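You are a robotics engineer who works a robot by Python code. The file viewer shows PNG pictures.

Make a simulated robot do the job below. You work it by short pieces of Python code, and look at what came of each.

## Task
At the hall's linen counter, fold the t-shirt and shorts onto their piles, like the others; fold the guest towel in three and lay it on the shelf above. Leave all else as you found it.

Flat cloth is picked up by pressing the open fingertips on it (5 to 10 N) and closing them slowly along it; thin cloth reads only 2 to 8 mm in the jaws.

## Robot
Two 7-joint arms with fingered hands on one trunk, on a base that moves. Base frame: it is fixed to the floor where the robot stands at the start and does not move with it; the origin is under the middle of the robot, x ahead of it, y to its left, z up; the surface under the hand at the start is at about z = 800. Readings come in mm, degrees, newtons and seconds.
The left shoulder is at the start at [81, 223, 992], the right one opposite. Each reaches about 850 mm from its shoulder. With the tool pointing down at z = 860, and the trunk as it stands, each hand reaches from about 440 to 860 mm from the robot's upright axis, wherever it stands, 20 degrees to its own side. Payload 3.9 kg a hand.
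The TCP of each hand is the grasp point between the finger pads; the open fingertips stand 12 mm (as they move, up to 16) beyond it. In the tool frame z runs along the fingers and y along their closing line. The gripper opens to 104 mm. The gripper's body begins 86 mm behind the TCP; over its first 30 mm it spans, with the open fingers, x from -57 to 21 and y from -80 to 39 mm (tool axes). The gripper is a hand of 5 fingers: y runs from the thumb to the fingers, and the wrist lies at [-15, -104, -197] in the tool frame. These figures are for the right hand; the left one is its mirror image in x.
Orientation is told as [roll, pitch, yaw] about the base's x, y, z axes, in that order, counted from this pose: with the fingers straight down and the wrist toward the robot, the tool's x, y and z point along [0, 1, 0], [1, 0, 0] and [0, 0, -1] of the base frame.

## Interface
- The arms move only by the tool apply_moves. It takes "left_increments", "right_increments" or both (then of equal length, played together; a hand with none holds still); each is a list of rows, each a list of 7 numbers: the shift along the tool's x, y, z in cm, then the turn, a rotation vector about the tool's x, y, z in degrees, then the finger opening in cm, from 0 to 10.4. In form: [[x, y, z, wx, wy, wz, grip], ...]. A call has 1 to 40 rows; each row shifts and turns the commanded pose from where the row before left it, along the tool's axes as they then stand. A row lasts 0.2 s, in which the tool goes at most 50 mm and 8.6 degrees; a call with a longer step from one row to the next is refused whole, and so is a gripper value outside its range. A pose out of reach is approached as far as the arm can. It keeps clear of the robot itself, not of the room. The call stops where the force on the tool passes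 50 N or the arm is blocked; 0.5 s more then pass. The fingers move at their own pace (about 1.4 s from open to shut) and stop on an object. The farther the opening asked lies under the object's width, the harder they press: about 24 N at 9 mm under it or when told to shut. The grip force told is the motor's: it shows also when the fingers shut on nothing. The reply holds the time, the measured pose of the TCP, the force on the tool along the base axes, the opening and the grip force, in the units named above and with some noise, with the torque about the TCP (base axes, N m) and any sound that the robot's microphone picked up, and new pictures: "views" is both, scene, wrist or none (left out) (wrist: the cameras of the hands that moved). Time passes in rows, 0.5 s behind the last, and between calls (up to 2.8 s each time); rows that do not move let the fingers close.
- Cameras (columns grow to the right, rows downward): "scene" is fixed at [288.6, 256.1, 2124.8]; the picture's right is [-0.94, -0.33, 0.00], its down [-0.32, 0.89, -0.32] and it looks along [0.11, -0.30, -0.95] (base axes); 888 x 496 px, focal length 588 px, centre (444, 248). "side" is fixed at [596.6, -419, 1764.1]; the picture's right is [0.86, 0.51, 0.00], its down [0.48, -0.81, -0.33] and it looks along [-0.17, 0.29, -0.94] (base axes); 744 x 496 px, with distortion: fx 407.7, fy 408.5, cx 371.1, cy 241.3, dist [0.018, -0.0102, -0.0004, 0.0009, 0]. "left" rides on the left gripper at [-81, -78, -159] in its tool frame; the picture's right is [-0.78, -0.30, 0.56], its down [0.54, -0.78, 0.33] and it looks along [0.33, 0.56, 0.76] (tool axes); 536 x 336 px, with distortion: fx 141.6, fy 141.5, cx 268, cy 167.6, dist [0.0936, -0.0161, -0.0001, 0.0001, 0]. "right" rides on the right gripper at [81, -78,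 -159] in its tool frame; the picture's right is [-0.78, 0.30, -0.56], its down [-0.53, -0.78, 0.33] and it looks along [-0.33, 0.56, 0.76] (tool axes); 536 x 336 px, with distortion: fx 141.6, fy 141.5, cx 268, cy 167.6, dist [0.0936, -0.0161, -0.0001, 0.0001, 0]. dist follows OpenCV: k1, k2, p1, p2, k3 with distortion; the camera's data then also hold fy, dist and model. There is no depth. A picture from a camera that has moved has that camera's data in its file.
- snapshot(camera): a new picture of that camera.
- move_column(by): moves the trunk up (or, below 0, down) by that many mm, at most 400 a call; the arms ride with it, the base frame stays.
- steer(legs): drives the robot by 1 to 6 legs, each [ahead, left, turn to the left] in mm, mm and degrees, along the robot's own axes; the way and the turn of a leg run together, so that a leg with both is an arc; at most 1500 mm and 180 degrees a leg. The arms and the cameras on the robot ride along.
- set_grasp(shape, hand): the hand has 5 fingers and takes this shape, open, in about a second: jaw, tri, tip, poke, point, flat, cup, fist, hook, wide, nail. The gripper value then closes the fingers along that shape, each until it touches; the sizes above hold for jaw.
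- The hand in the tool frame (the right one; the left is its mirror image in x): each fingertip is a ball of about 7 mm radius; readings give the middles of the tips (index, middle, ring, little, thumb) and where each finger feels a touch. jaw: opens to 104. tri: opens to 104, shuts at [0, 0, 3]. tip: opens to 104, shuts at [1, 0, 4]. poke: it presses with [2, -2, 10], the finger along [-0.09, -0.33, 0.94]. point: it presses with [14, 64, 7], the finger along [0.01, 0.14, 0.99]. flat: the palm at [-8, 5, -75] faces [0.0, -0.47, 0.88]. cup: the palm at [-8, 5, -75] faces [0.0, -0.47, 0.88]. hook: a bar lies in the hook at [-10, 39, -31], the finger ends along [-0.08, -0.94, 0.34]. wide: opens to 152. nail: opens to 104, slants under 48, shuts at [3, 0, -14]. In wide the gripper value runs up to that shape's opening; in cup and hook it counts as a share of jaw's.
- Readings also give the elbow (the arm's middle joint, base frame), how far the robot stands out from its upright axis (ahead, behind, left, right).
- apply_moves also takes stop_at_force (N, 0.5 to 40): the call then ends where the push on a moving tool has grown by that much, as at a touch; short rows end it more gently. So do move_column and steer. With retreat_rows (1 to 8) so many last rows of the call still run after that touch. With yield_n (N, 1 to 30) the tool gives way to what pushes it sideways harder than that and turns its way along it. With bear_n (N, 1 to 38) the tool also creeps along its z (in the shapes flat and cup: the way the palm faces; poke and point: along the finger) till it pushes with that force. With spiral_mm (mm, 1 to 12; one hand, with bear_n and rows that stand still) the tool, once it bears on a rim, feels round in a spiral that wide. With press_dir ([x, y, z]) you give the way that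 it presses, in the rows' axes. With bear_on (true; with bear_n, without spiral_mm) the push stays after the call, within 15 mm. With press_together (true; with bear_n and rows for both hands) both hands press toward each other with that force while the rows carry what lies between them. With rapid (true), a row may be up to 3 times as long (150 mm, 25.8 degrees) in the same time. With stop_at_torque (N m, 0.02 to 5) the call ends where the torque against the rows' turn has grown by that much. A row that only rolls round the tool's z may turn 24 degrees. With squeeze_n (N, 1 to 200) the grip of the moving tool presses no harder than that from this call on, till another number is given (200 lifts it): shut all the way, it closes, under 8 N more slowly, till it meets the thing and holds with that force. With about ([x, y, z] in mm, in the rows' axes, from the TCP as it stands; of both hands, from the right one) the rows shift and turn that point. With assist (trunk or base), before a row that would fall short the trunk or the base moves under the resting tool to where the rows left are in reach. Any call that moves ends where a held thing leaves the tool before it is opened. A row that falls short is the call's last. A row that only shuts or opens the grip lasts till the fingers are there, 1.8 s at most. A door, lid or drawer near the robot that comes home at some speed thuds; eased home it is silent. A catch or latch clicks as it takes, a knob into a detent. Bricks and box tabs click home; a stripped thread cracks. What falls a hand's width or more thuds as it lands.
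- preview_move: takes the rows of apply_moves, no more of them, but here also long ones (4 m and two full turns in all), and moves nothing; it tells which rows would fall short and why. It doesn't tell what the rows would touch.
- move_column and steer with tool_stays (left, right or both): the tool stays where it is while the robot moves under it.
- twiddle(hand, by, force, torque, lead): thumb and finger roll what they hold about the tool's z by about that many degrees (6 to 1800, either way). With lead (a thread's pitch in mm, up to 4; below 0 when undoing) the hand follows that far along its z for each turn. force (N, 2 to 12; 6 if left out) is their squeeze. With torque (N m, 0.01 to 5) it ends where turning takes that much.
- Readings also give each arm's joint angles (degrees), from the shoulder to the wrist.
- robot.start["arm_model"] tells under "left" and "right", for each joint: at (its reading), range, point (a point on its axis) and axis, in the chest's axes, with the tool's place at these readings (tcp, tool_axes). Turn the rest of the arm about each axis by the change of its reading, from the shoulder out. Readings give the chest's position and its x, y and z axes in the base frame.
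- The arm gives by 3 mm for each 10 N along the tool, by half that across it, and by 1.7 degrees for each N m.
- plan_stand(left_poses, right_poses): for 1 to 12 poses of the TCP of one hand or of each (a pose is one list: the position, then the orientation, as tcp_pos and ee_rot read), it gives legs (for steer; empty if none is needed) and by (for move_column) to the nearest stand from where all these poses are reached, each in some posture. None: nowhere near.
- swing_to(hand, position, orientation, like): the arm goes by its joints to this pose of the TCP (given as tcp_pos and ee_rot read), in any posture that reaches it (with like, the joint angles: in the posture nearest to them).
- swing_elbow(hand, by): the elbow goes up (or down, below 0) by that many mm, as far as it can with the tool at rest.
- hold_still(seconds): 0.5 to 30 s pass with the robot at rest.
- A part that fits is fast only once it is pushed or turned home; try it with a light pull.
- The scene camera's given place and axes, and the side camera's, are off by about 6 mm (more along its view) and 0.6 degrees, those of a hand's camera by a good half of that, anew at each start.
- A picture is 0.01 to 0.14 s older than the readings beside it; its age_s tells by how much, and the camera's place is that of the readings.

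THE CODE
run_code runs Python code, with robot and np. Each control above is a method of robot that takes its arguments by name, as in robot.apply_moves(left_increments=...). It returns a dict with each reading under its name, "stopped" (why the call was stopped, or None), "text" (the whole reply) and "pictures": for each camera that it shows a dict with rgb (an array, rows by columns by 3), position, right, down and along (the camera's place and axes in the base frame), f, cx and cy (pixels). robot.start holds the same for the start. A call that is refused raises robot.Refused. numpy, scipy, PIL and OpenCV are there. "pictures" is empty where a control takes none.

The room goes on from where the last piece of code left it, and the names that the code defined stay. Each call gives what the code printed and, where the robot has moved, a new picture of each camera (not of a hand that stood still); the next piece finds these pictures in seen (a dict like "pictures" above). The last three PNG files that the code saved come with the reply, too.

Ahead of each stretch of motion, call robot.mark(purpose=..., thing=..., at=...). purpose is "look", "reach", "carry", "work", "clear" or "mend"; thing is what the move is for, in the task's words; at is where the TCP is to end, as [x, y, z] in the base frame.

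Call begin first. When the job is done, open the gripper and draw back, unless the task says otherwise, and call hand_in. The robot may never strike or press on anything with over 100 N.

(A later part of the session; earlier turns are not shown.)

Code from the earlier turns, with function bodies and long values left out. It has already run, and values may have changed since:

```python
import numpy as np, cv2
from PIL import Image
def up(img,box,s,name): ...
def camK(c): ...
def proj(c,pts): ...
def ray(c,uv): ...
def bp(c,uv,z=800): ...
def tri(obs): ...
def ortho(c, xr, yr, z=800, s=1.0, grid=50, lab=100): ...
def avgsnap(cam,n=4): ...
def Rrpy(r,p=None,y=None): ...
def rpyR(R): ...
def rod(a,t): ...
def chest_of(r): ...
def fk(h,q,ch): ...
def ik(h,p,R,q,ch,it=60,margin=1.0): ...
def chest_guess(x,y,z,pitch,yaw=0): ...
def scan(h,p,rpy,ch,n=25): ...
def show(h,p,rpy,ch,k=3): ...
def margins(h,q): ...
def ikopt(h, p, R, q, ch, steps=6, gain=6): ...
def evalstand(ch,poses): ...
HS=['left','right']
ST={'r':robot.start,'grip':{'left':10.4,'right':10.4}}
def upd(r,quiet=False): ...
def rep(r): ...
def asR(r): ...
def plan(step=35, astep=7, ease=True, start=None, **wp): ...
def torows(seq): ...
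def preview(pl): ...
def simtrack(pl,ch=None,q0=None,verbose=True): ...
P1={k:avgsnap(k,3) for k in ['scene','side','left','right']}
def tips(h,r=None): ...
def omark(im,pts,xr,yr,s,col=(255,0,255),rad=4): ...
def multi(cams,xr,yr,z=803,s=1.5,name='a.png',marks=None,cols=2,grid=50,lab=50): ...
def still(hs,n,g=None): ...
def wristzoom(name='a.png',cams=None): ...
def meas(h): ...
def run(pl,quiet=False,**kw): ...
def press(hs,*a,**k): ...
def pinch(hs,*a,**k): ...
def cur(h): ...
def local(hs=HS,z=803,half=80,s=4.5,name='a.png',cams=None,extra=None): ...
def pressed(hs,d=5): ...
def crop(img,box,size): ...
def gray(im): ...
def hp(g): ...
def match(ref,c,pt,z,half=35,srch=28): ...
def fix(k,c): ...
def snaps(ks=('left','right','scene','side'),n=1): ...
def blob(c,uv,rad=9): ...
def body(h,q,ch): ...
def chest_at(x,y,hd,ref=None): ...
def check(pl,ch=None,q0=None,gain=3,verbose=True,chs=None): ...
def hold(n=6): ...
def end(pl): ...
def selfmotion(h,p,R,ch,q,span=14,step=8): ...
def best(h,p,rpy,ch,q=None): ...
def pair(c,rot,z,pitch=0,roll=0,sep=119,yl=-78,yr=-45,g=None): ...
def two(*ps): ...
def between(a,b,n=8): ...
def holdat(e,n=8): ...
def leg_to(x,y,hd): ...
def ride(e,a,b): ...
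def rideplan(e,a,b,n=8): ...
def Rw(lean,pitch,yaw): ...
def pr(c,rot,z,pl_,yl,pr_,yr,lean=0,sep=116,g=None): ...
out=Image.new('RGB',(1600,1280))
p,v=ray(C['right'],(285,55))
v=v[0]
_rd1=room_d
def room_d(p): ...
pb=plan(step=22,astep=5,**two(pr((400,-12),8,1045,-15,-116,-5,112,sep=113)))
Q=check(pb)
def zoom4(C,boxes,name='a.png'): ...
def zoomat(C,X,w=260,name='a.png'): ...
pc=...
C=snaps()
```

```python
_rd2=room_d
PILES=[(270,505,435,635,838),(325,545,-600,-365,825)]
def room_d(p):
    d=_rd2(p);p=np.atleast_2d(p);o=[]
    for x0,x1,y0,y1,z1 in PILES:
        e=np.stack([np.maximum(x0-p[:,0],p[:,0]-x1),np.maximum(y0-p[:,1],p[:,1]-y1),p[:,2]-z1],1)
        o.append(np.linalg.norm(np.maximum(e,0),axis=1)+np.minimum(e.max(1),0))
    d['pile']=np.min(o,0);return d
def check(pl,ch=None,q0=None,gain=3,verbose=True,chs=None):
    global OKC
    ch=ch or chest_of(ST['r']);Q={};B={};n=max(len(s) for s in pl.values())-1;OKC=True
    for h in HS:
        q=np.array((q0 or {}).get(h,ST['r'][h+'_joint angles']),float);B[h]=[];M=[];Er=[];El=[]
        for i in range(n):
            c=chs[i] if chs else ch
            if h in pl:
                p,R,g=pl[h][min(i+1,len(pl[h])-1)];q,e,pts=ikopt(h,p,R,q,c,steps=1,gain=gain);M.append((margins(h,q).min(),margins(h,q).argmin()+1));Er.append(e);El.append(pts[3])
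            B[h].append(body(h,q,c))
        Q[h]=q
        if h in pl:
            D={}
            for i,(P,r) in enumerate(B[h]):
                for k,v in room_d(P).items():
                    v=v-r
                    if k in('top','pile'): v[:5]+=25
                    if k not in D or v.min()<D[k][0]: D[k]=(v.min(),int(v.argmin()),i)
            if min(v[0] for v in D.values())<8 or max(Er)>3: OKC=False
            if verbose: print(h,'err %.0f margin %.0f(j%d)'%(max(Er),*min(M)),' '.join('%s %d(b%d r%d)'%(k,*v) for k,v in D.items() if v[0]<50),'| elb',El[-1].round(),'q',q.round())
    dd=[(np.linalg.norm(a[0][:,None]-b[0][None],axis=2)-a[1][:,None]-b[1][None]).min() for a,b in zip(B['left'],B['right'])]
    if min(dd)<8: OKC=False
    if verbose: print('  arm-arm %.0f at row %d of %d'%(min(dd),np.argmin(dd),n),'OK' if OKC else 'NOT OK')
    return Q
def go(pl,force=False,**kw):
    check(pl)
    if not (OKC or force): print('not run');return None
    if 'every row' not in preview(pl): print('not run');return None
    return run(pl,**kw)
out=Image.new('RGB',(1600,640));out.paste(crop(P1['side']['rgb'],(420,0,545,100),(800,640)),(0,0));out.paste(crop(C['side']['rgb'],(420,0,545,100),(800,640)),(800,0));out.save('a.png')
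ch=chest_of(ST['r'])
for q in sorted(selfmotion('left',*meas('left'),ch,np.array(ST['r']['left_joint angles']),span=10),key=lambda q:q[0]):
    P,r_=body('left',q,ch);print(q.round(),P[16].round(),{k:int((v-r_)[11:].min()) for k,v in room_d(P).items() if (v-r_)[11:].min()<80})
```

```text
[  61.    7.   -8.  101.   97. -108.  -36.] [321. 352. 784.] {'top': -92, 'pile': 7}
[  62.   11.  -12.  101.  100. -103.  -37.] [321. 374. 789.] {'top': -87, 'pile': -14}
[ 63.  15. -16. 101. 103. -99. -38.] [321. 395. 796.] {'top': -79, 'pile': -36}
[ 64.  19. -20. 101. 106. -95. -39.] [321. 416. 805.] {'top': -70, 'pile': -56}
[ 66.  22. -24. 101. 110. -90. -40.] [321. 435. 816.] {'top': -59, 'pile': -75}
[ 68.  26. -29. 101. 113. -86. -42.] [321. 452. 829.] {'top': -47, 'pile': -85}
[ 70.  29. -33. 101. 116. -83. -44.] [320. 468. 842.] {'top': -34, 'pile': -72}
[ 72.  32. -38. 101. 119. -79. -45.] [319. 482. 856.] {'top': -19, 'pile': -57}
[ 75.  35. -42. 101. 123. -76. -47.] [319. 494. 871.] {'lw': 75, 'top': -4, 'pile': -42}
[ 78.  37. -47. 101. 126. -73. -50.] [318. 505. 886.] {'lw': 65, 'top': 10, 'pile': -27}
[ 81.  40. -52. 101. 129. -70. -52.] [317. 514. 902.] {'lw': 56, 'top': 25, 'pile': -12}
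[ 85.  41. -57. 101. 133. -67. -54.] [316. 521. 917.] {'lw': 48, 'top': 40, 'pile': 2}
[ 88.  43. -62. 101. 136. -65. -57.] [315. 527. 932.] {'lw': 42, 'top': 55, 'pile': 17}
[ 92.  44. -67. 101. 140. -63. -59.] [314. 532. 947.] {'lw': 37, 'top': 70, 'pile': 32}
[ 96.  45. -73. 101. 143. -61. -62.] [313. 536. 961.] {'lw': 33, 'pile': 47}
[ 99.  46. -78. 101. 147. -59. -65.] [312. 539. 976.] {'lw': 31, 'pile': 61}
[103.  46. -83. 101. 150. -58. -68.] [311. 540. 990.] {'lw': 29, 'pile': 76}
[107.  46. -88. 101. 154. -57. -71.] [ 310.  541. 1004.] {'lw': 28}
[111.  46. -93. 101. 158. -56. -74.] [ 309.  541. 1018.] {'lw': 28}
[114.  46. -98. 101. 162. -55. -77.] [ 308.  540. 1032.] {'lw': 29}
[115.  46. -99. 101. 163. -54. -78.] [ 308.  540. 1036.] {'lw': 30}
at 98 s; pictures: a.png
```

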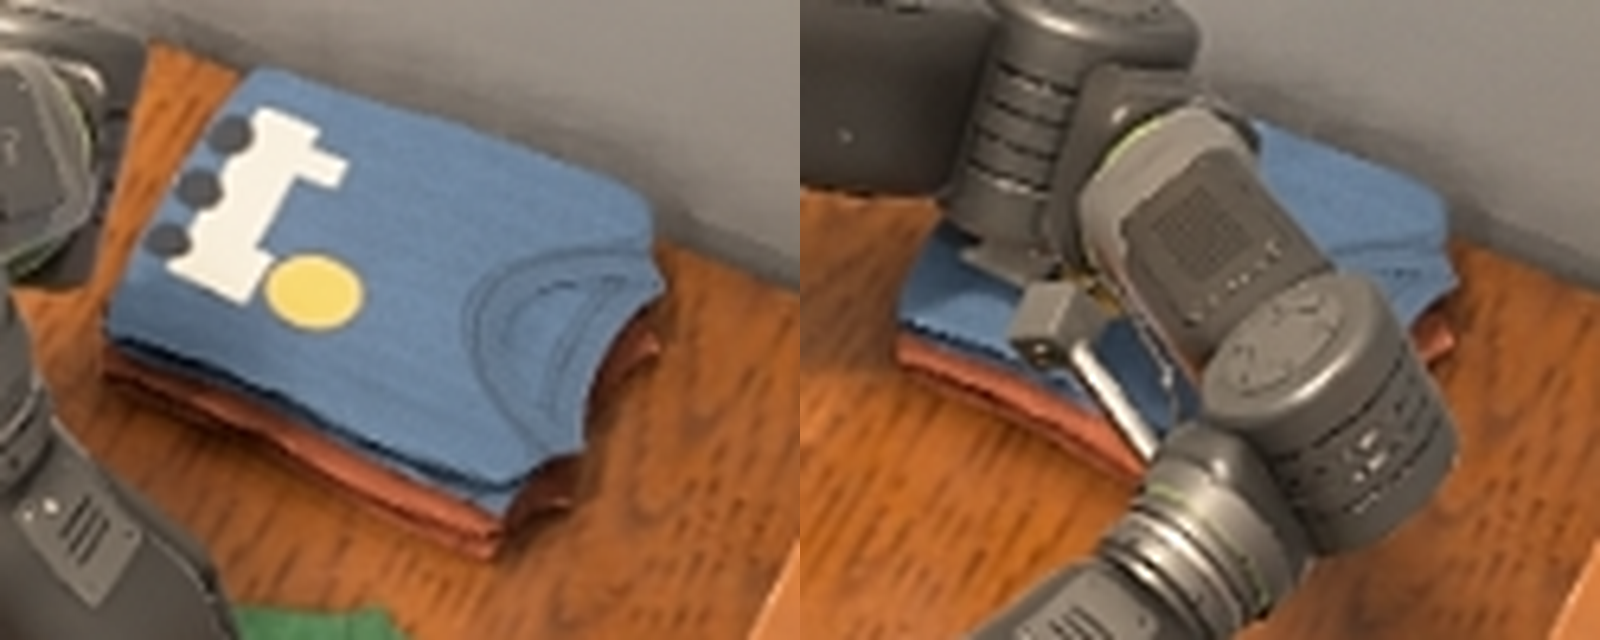

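```python
qL=[q for q in sorted(selfmotion('left',*meas('left'),ch,np.array(ST['r']['left_joint angles']),span=10),key=lambda q:q[0]) if body('left',q,ch)[0][16][2]>965][0]
b0=ST['r']['robot x, y, heading']
for b2 in [(-40,5,12)]:
    Q=check(hold(8),q0={'left':qL},chs=between(b0,b2))
    ch2=chest_at(*b2)
    pc=plan(step=24,astep=6,**two(pr((372,160),8,870,-22,-100,18,113,sep=113),pr((368,205),8,830,-12,-90,15,114,sep=113)))
    Q=check(pc,ch2,Q)
    e=end(pc)
    pd=plan(start=e,left=[(None,),(None,)],right=[((300,190,885),(0,0,70)),((312,192,830),(0,-3,-20))])
    Q=check(pd,ch2,Q)
    pe=plan(start=end(pd),**two(pr((385,195),10,900,-20,-78,-15,-18,sep=116),pr((430,180),12,1000,-30,-72,-25,-16,sep=116)))
    Q=check(pe,ch2,Q)
    b1=(-40,-15,40)
    rp=rideplan(end(pe),b2,b1);Q=check(rp,q0=Q,chs=between(b2,b1),gain=0)
    print({h:(v[0].round(),rpyR(v[1]).round()) for h,v in end(rp).items()})
    pf=plan(start=end(rp),**two(pr((420,470),75,1040,-25,-5,-25,45,5),pr((460,519),90,1030,-22,10,-22,60,8),pr((390,517),90,940,-12,10,-12,60,8),pr((300,513),90,856,0,10,0,60,8)))
    Q=check(pf,chest_at(*b1),Q)
```

```text
left err 0 margin 18(j5) lw 40(b16 r0) pile 23(b16 r7) | elb [245. 443. 934.] q [ 91.  30. -62.  79. 139. -83. -68.]
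right err 0 margin 30(j4)  | elb [ 400. -216. 1094.] q [122.  18. -84. 108. 113. -78.  -9.]
  arm-arm 45 at row 6 of 8 OK
left err 0 margin 27(j5) top 48(b16 r3) knob 38(b16 r7) pile 18(b16 r1) | elb [181. 502. 930.] q [ 88.  45. -64.  94. 119. -76. -57.]
right err 0 margin 29(j2)  | elb [ 408. -142. 1044.] q [113.   6. -89.  99. 102. -68.  -9.]
  arm-arm 36 at row 7 of 8 OK
left err 0 margin 39(j6) knob 36(b16 r21) | elb [181. 503. 934.] q [ 88.  45. -65.  94. 120. -76. -57.]
right err 0 margin 6(j2)  | elb [ 323.  -28. 1149.] q [ 136.  -17. -104.  102.   93.  -96.  145.]
  arm-arm 33 at row 5 of 22 OK
left err 0 margin 40(j6) knob 23(b16 r2) | elb [205. 490. 966.] q [ 96.  40. -53.  87. 123. -68. -39.]
right err 0 margin 5(j2)  | elb [ 267.  -76. 1241.] q [ 156.  -11. -101.  100.   91. -104.  127.]
  arm-arm 41 at row 0 of 8 OK
left err 0 margin 41(j5) lw 27(b16 r6) knob -26(b16 r3) | elb [-52. 528. 966.] q [ 96.  40. -53.  87. 123. -68. -39.]
right err 0 margin 11(j6)  | elb [ 269.   57. 1241.] q [ 156.  -11. -101.  100.   91. -104.  127.]
  arm-arm 57 at row 6 of 8 NOT OK
{'left': (array([ 335.,  400., 1000.]), array([ -0., -30., -44.])), 'right': (array([ 250.,  321., 1000.]), array([  0., -25.,  12.]))}
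left err 0 margin 43(j5) lw 18(b16 r16) knob 2(b14 r15) | elb [-106.  536.  993.] q [103.  51. -78.  94.  74. -65.  12.]
right err 0 margin 12(j6)  | elb [ 420.   71. 1042.] q [113.   5. -92.  90.  58. -69.  74.]
  arm-arm 17 at row 16 of 17 NOT OK
at 98 s; pictures: none, as the robot has not moved
```

```python
_rd3=room_d
def room_d(p):
    d=_rd3(p);d['knob']=np.linalg.norm(np.atleast_2d(p)-[75,655,965],axis=1)-28;return d
robot.mark(purpose='mend',thing='left elbow clear of the t-shirt pile',at=[430,126,911])
r=upd(robot.swing_elbow(hand='left',by=70))
if not r['stopped']:
    robot.mark(purpose='work',thing='folded t-shirt',at=[424,215,830])
    r=upd(robot.steer(legs=[leg_to(-40,5,12)],tool_stays='both'))
if not r['stopped']:
    pc=plan(step=22,astep=6,**two(pr((372,165),8,872,-22,-100,18,113,sep=113),pr((368,215),8,830,-12,-90,15,114,sep=114)))
    r=go(pc)
C=snaps();multi([C['scene'],C['side'],C['left'],C['right']],(230,530),(-70,270),s=2,z=815)
```

```text
t 99.3 stopped: None
  left [429.2, 127.4, 910.6] [0.3, -32.1, -107.1] F [-0.8, 0.3, -0.6] op 5.9 gf 24.5 elb [309. 537. 966.] q [ 96.  46. -74. 102. 144. -60. -63.]
  right [319.1, 106.9, 909.6] [0.1, 18.8, 112.8] F [-0.5, 0.4, 0.5] op 4.7 gf 23.7 elb [ 372. -218. 1084.] q [120.  19. -79. 116. 115. -80. -14.]
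   the left forearm leant on something, up to 4 N : 
   trunk travel left (down, up) : [-126.0, 266.0]
   robot x, y, heading : [-12.7, 95.7, -0.2]
   stands out : [568.0, 439.0, 518.0, 374.0]
   chest position : [31.3, 95.2, 1004.0]
   stops so far : 1
t 101.9 stopped: None
  left [428.4, 126.0, 910.3] [0.6, -32.0, -107.2] F [0.4, 0.1, -0.3] op 5.9 gf 24.3 elb [240. 454. 964.] q [ 97.  32. -73.  80. 147. -79. -73.]
  right [316.4, 107.1, 908.3] [0.0, 18.6, 112.7] F [0.6, -0.6, -0.3] op 4.7 gf 23.9 elb [ 402. -214. 1085.] q [120.  18. -82. 108. 111. -79.  -8.]
   trunk travel left (down, up) : [-126.0, 265.0]
   robot x, y, heading : [-39.8, 6.5, 12.1]
   stands out : [650.0, 439.0, 459.0, 366.0]
   chest position : [3.1, 13.7, 1005.5]
   stops so far : 1
left err 0 margin 19(j5) pile 49(b16 r1) | elb [176. 509. 947.] q [ 91.  47. -70.  93. 123. -75. -60.]
right err 0 margin 27(j2)  | elb [ 405. -133. 1042.] q [113.   4. -89.  97. 102. -69. -10.]
  arm-arm 37 at row 7 of 8 OK
preview 8 rows: every row is in reach
t 104.7 stopped: None
  left [424.5, 223.8, 830.8] [0.0, -12.0, -90.2] F [-0.9, 0.3, 1.1] op 6.0 gf 24.1 elb [176. 512. 963.] q [ 96.  47. -76.  93. 127. -72. -62.]
  right [313.2, 203.0, 831.9] [0.1, 14.9, 114.2] F [0.1, 0.4, 0.7] op 4.7 gf 24.0 elb [ 406. -134. 1041.] q [112.   4. -88.  97. 102. -69. -10.]
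   left joints allow a turn about the tool's z of : [120.0, -100.0]
   right joints allow a turn about the tool's z of : [100.0, -90.0]
   trunk travel left (down, up) : [-126.0, 265.0]
   robot x, y, heading : [-39.8, 6.6, 12.1]
   stands out : [601.0, 439.0, 525.0, 287.0]
   chest position : [3.8, 13.9, 1004.4]
   stops so far : 1
at 105 s; pictures: scene, right, left, side, a.png
```

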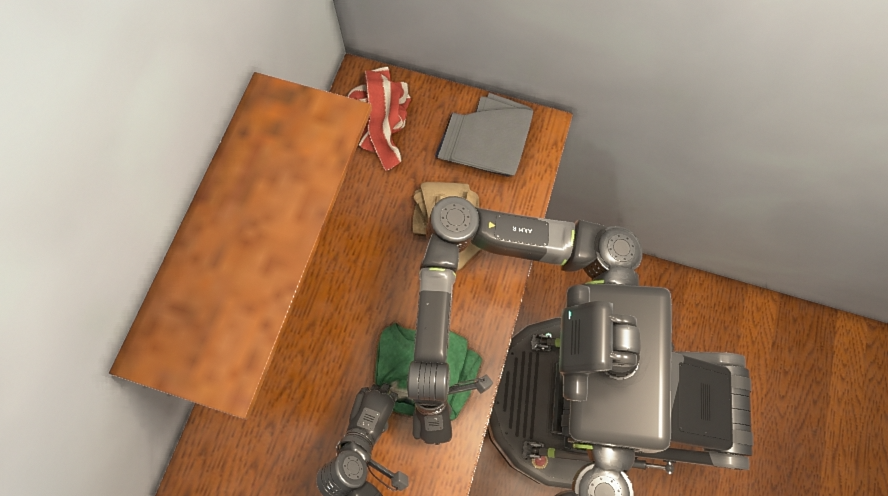

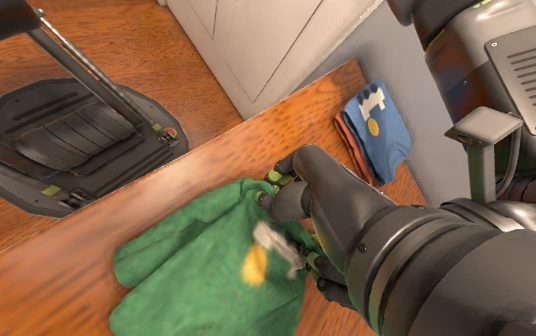

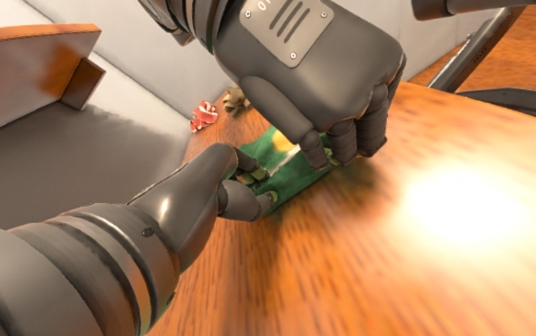

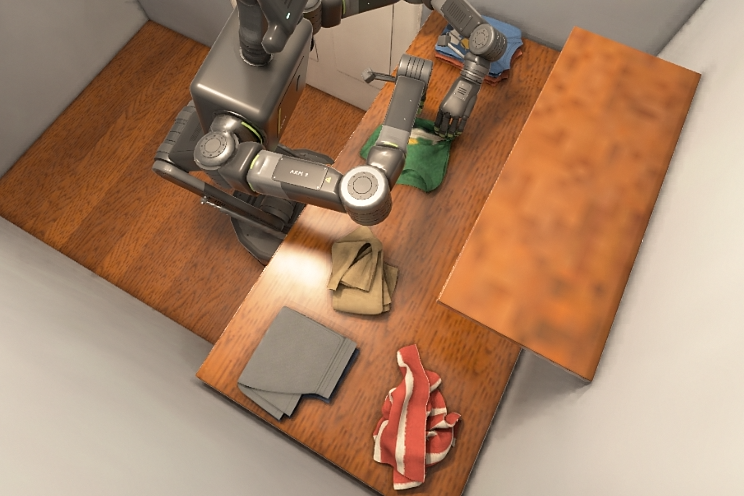

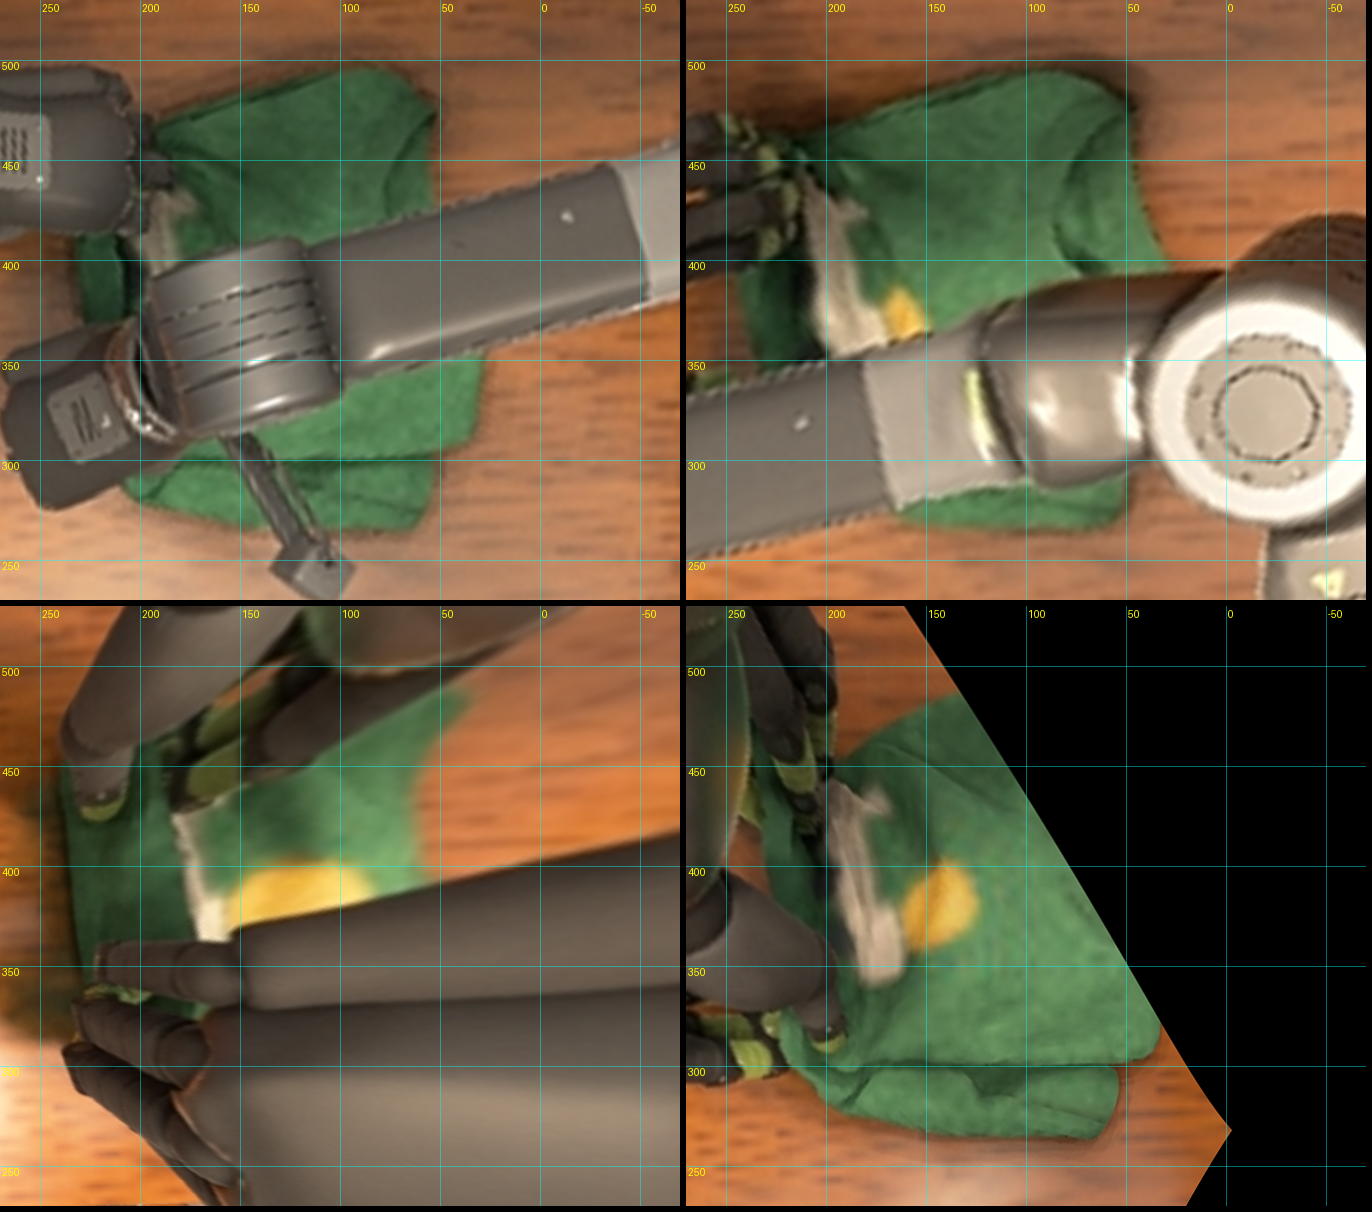

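```python
def opn(hs,g,n=3,dz=0,d=None):
    pl={}
    for h in hs:
        p,R=meas(h);p2=p+np.array([0,0,dz])+(np.array(d[h]) if d else 0);pl[h]=[(p,R,ST['grip'][h])]+[(p2,R,g)]*n
    return pl
def chain(pl,**k):
    p2=plan(start=end(pl),**k)
    return {h:pl[h]+[(a,b,c if any(len(w)>2 and w[2] is not None for w in k[h]) else pl[h][-1][2]) for a,b,c in p2[h][1:]] for h in pl}
robot.mark(purpose='clear',thing='folded t-shirt',at=[290,150,905])
pl=chain(opn(['right'],4.2,3,2),step=25,right=[((312,212,865),(0,8,110)),((296,170,900),(0,0,75)),((285,110,915),(0,0,40))])
r=go(pl)
C=snaps();multi([C['scene'],C['side'],C['left'],C['right']],(230,530),(-70,270),s=2,z=815)
```

```text
right err 0 margin 10(j4)  | elb [ 377. -222. 1146.] q [133.  19. -85. 134.  82. -81.  92.]
  arm-arm 36 at row 3 of 17 OK
preview 17 rows: every row is in reach
t 109.1 stopped: None
  left [424.5, 223.7, 830.4] [0.0, -12.0, -90.2] F [-0.2, -0.9, 0.0] op 6.0 gf 24.1 elb [178. 511. 962.] q [ 96.  47. -76.  93. 127. -72. -62.]
  right [284.1, 109.9, 912.8] [0.0, -0.1, 40.0] F [0.8, -0.4, -0.2] op 42.1 gf 0.0 elb [ 374. -222. 1149.] q [134.  19. -86. 134.  82. -80.  92.]
   right joints allow a turn about the tool's z of : [120.0, -240.0]
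   trunk travel left (down, up) : [-126.0, 265.0]
   robot x, y, heading : [-39.8, 6.5, 12.1]
   stands out : [601.0, 440.0, 524.0, 374.0]
   chest position : [3.8, 13.8, 1003.9]
   stops so far : 1
at 109 s; pictures: scene, right, side, a.png
```

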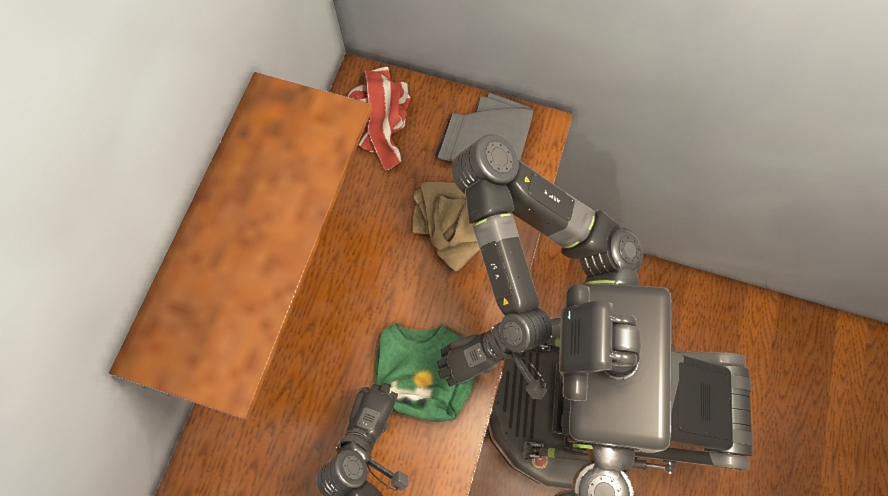

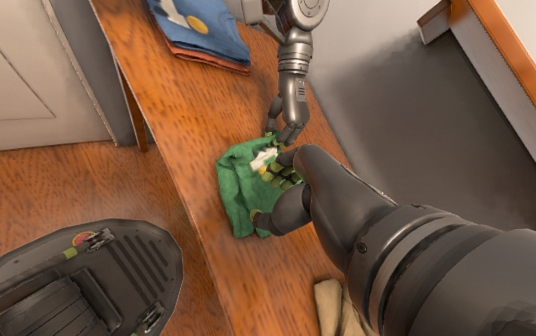

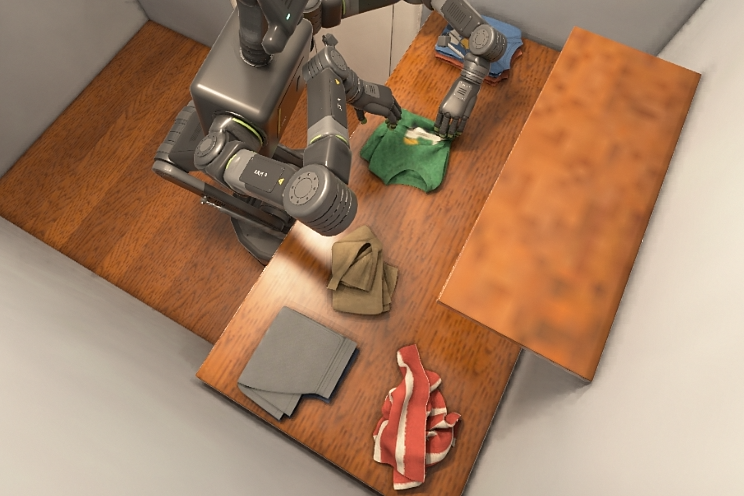

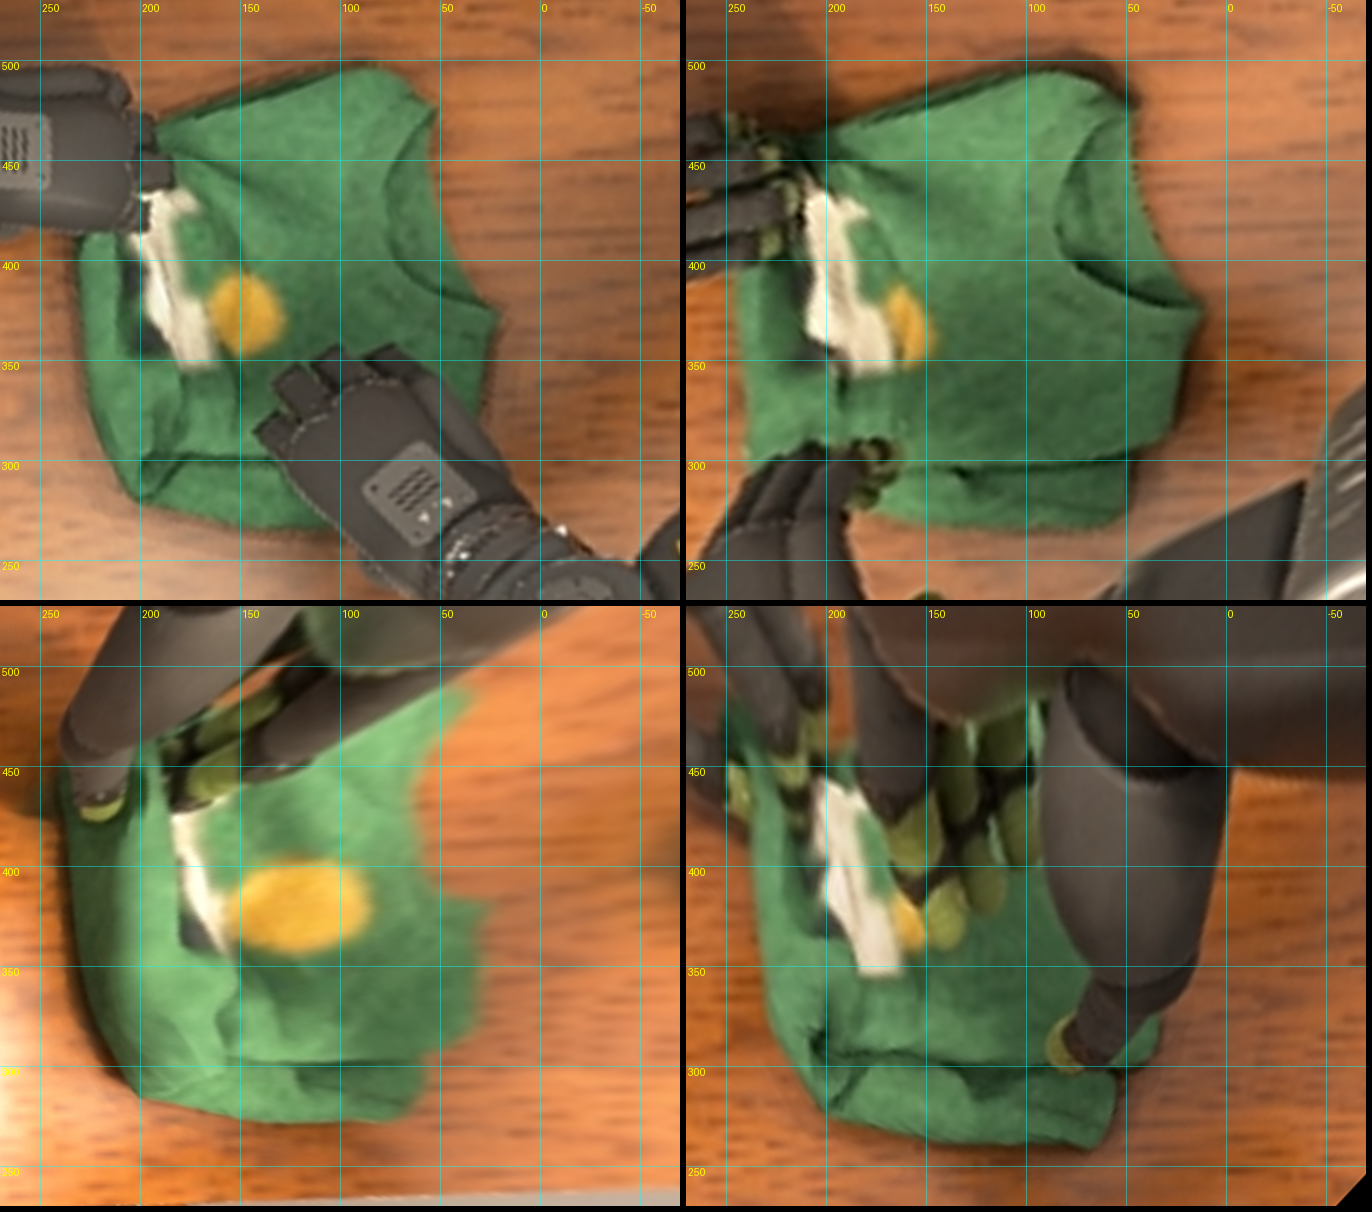

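```python
C8=C
b0=ST['r']['robot x, y, heading'];b3=(-160,-15,12)
rp=rideplan({'right':meas('right')},b0,b3);rp['left']=hold(8)['left']
Q=check(rp,chs=between(b0,b3));ch3=chest_at(*b3);e=end(rp);print(e['right'][0])
p1=plan(start={'left':e['left']},left=[((424,250,845),(0,-10,-88)),((400,150,885),(0,-5,-85)),((364,30,835),(0,2,-85))])
Q=check(p1,ch3,Q)
p2=plan(start=end(p1),left=[((368,90,880),(0,-15,-85)),((385,200,945),(0,-25,-85))])
Q=check(p2,ch3,Q)
p3=plan(start={'right':e['right']},right=[((240,75,870),(0,0,10)),((280,82,815),(0,-4,0)),((320,84,850),(0,5,0)),((355,86,830),(0,15,0))])
Q=check(p3,ch3,Q)
```

```text
left err 0 margin 28(j6)  | elb [142. 407. 964.] q [ 98.  26. -72.  52. 123. -87. -77.]
right err 0 margin 10(j4)  | elb [ 255. -244. 1149.] q [134.  19. -86. 134.  82. -80.  92.]
  arm-arm 124 at row 0 of 8 OK
[164.07997363  87.83453066 912.8       ]
left err 0 margin 27(j6)  | elb [173. 355. 995.] q [104.  16. -82.  81. 108. -68. -35.]
  arm-arm 22 at row 9 of 10 OK
left err 0 margin 32(j6)  | elb [112. 444. 965.] q [ 97.  34. -57.  69. 128. -83. -59.]
  arm-arm 27 at row 0 of 9 OK
right err 0 margin 10(j4)  | elb [ 281. -228. 1089.] q [ 123.   17. -103.   97.   84.  -81.   92.]
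  arm-arm 24 at row 11 of 12 OK
at 109 s; pictures: none, as the robot has not moved
```

```python
robot.mark(purpose='mend',thing='t-shirt side flap',at=[364,30,815])
r=upd(robot.steer(legs=[leg_to(*b3)],tool_stays='left'))
pl=chain(opn(['left'],3.4,3,1,d={'left':(0,12,0)}),step=26,left=[((424,255,838),(0,-8,-88)),((418,250,868),(0,-6,-88)),((396,140,880),(0,-3,-86)),((366,30,842),(0,2,-85))])
r=go(pl)
C=snaps();multi([C['scene'],C['side'],C['left'],C['right']],(230,530),(-70,270),s=2,z=812,marks=tips('left'))
```

```text
t 112.3 stopped: None
  left [425.2, 222.6, 828.3] [0.0, -12.0, -90.3] F [0.2, 0.0, 1.2] op 6.0 gf 24.2 elb [140. 406. 974.] q [100.  27. -77.  51. 128. -86. -78.]
  right [165.5, 87.5, 913.7] [0.0, -0.1, 40.0] F [-0.2, -0.2, 0.2] op 42.1 gf 0.1 elb [ 253. -246. 1149.] q [134.  19. -86. 134.  82. -80.  92.]
   trunk travel left (down, up) : [-126.0, 265.0]
   robot x, y, heading : [-160.9, -18.5, 11.9]
   stands out : [719.0, 439.0, 424.0, 374.0]
   chest position : [-117.8, -8.7, 1005.0]
   stops so far : 1
left err 0 margin 26(j6)  | elb [ 172.  352. 1001.] q [105.  16. -82.  80. 109. -69. -35.]
  arm-arm 27 at row 16 of 17 OK
preview 17 rows: every row is in reach
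t 116.7 stopped: None
  left [365.1, 32.3, 842.2] [-0.3, 1.7, -85.0] F [0.1, -0.9, 0.0] op 33.7 gf 0.2 elb [ 168.  357. 1014.] q [108.  16. -86.  80. 113. -66. -36.]
  right [165.4, 87.1, 913.9] [0.0, -0.1, 40.0] F [-1.2, 0.8, -0.5] op 42.1 gf 0.1 elb [ 252. -247. 1152.] q [134.  19. -86. 134.  82. -80.  92.]
   left joints allow a turn about the tool's z of : [70.0, -180.0]
   trunk travel left (down, up) : [-126.0, 265.0]
   robot x, y, heading : [-160.7, -18.5, 11.9]
   stands out : [604.0, 439.0, 364.0, 375.0]
   chest position : [-118.2, -9.4, 1005.7]
   stops so far : 1
at 117 s; pictures: scene, right, left, side, a.png
```

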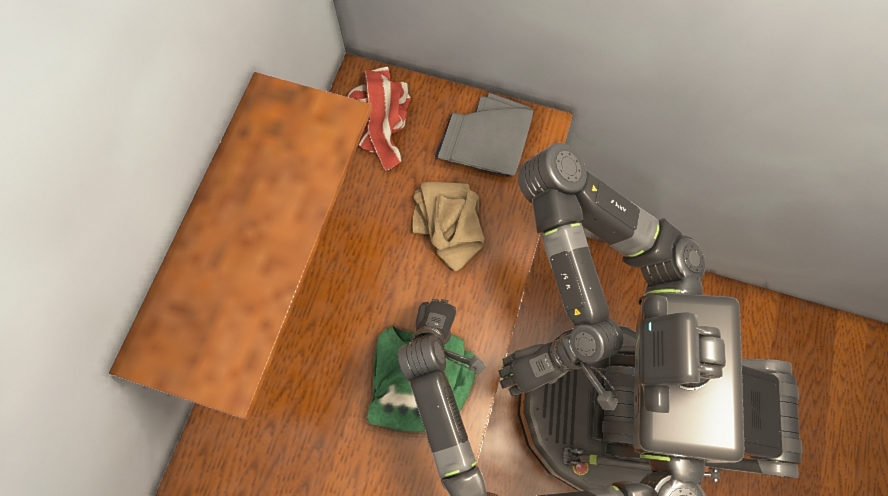

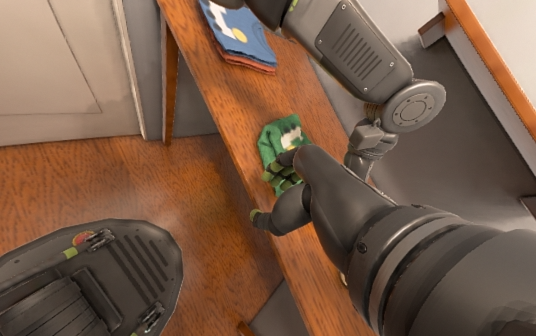

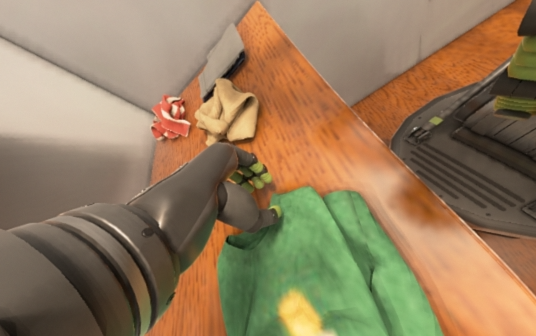

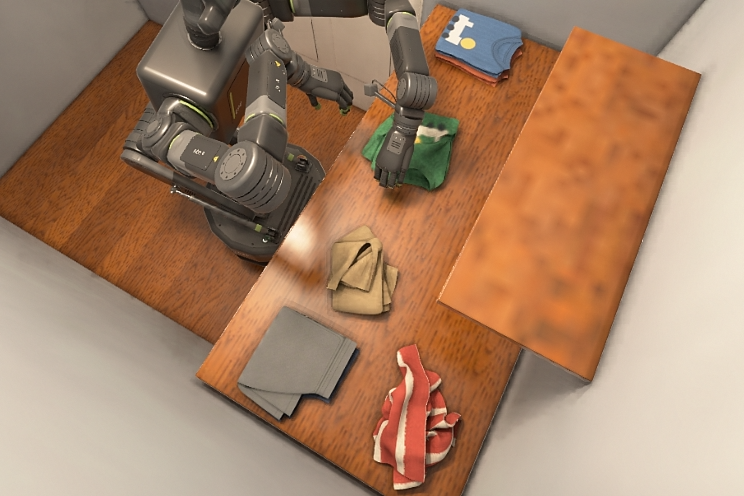

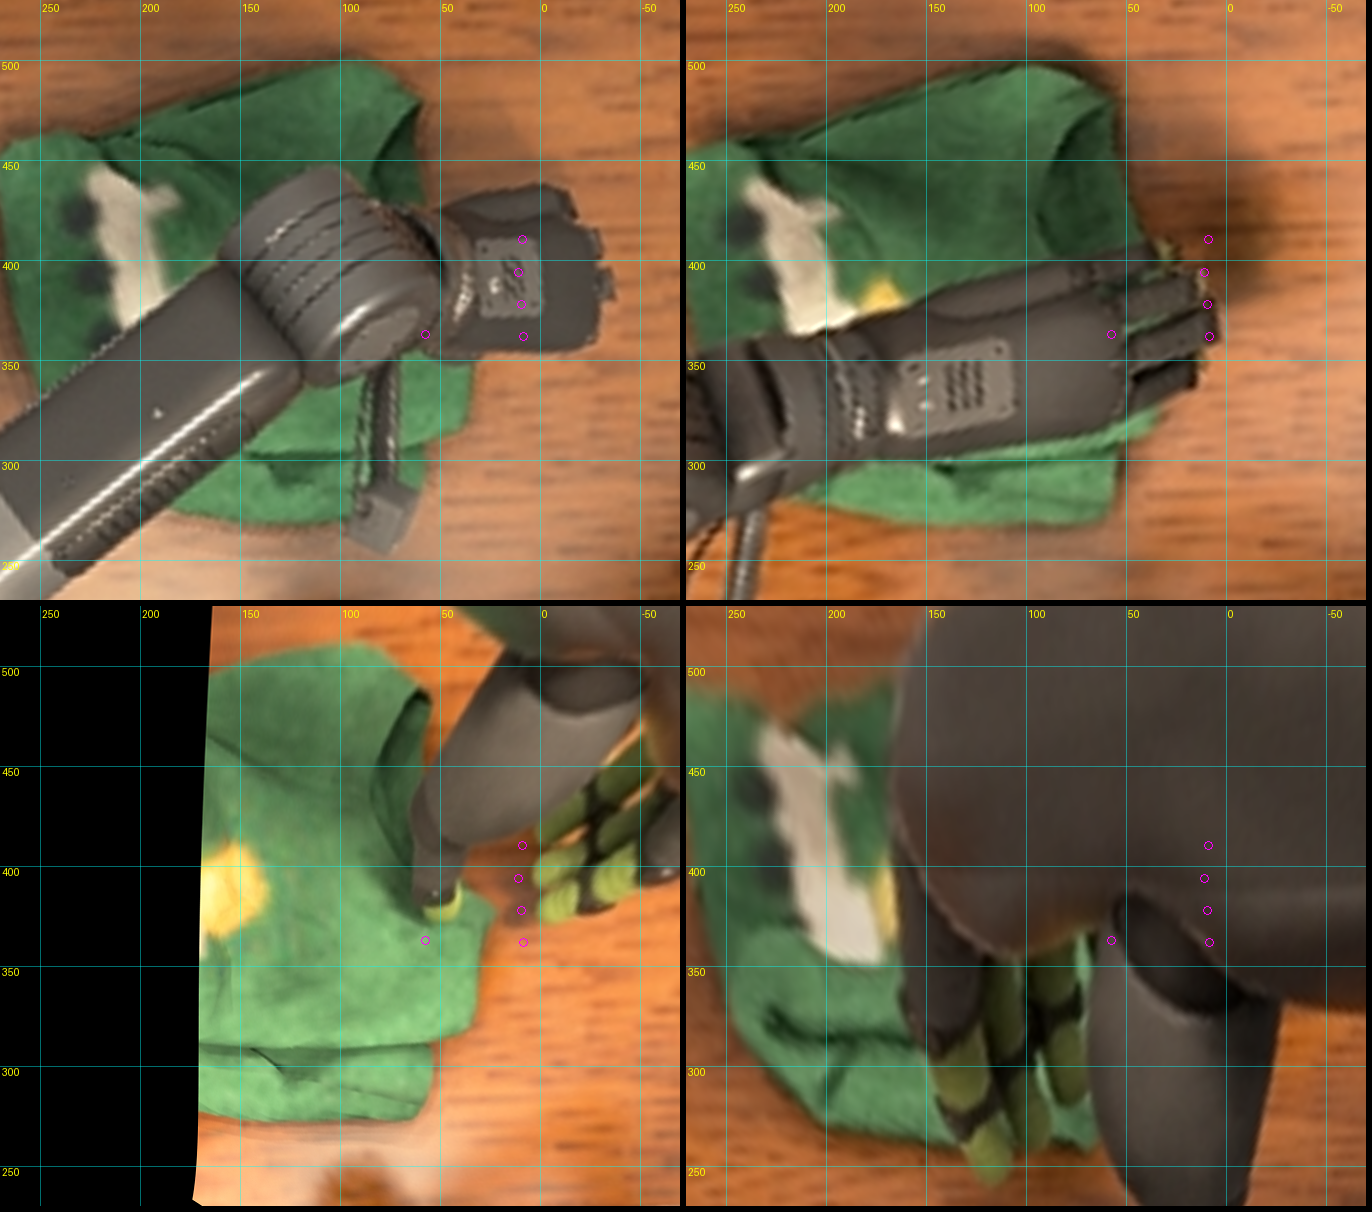

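```python
pl=plan(left=[((358,36,820),(0,2,-86),3.0)],step=12)
r=run(pl,quiet=True)
r=pinch(['left'],5,0.5,pre=4,post=2)
p2=plan(start=pressed(['left'],4),step=22,left=[((359,50,840),(0,-4,-86)),((364,100,885),(0,-15,-85))])
r=go(p2)
C=snaps();zoomat(C,[340,90,840],260)
```

```text
t 121.8 stopped: None
  left [358.0, 35.8, 811.4] [0.2, 2.2, -85.9] F [-0.6, 0.3, 4.6] op 4.6 gf 23.9 elb [166. 360. 995.] q [105.  18. -87.  83. 110. -64. -37.]
  right [165.3, 87.3, 914.0] [0.0, -0.1, 40.0] F [0.4, -0.2, 0.0] op 42.1 gf 0.0 elb [ 252. -247. 1152.] q [134.  19. -86. 134.  82. -80.  92.]
   left_mean force : [0.12, -0.12, 3.64]
   left_touch : [[-9.1, 10.9, 12.3], None, None, None, None]
   right_mean force : [0.05, 0.1, 0.19]
   left joints allow a turn about the tool's z of : [90.0, -70.0]
   trunk travel left (down, up) : [-126.0, 265.0]
   robot x, y, heading : [-160.7, -18.5, 11.9]
   stands out : [598.0, 439.0, 369.0, 375.0]
   chest position : [-118.6, -9.3, 1005.8]
   stops so far : 1
left err 0 margin 41(j2)  | elb [127. 423. 971.] q [ 98.  30. -71.  83. 120. -68. -48.]
  arm-arm 20 at row 0 of 7 OK
preview 7 rows: every row is in reach
t 124.2 stopped: stopped in row 7 (left hand): the held thing left the tool; the commanded pose is now the measured one
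  left [364.3, 100.0, 887.7] [0.0, -14.9, -84.9] F [0.3, 1.3, 0.3] op 0.0 gf 23.9 elb [125. 426. 986.] q [101.  31. -75.  84. 123. -66. -49.]
  right [165.4, 87.4, 914.0] [0.0, -0.1, 40.0] F [0.2, 0.1, -0.2] op 42.1 gf 0.0 elb [ 252. -247. 1152.] q [134.  19. -86. 134.  81. -80.  92.]
   left joints allow a turn about the tool's z of : [120.0, -230.0]
   trunk travel left (down, up) : [-127.0, 264.0]
   robot x, y, heading : [-160.7, -18.5, 11.9]
   stands out : [625.0, 439.0, 450.0, 374.0]
   chest position : [-118.5, -9.2, 1006.1]
   stops so far : 1
   stopped in row 7 (left hand) : the held thing left the tool; the commanded pose is now the measured one
at 124 s; pictures: scene, left, side, a.png
```

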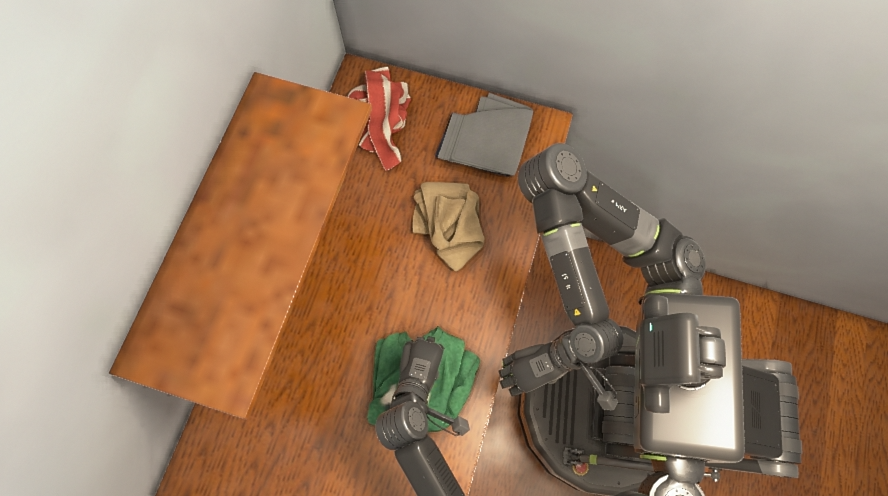

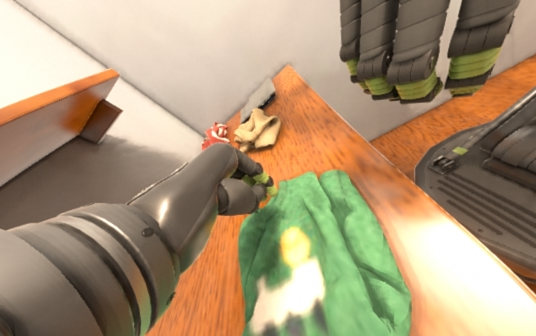

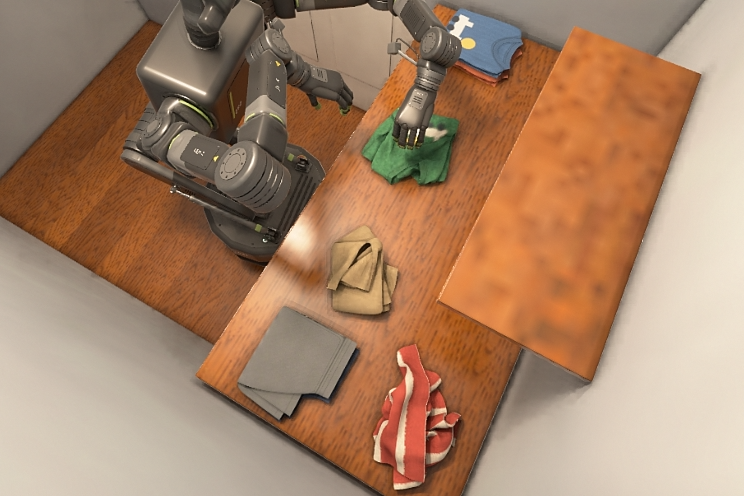

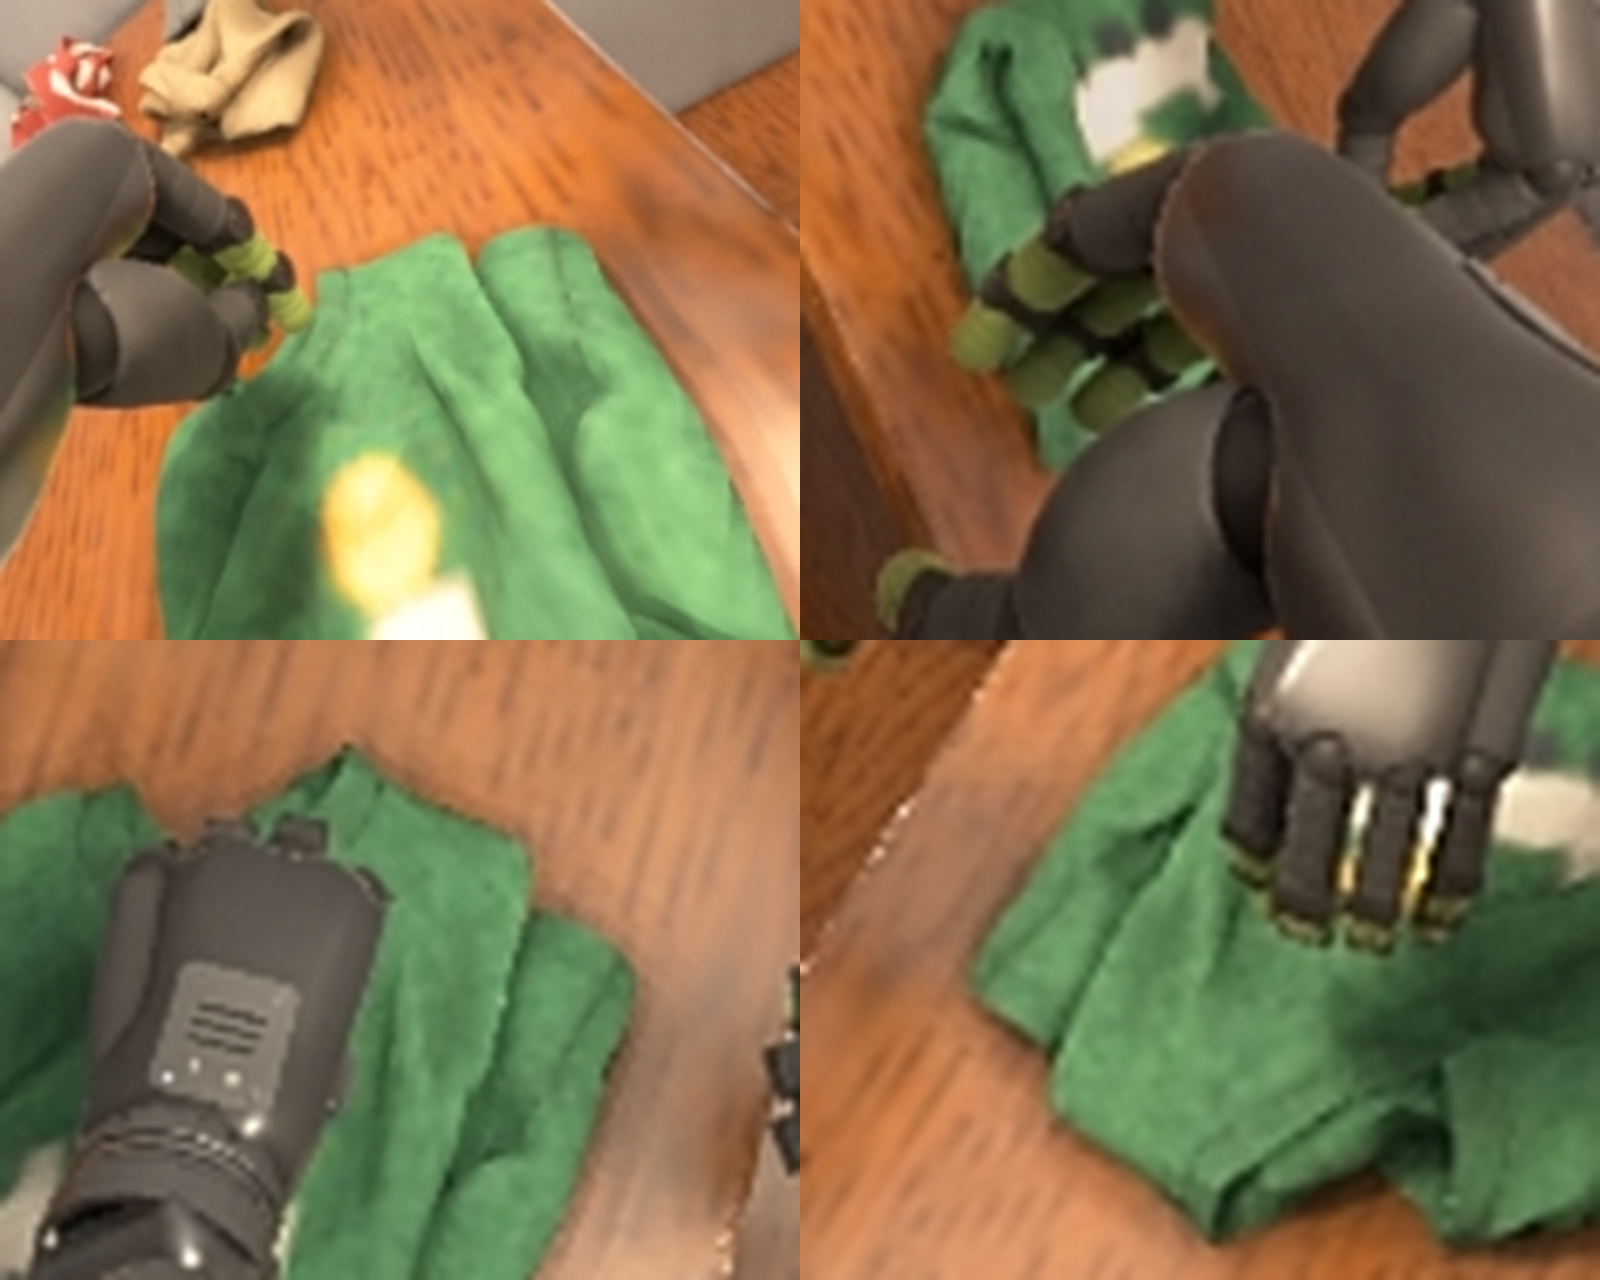

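```python
multi([C['scene'],C['side'],C['left']],(230,530),(-30,290),s=2.2,z=812,grid=20,lab=40)
```

```text
at 124 s; pictures: a.png
```

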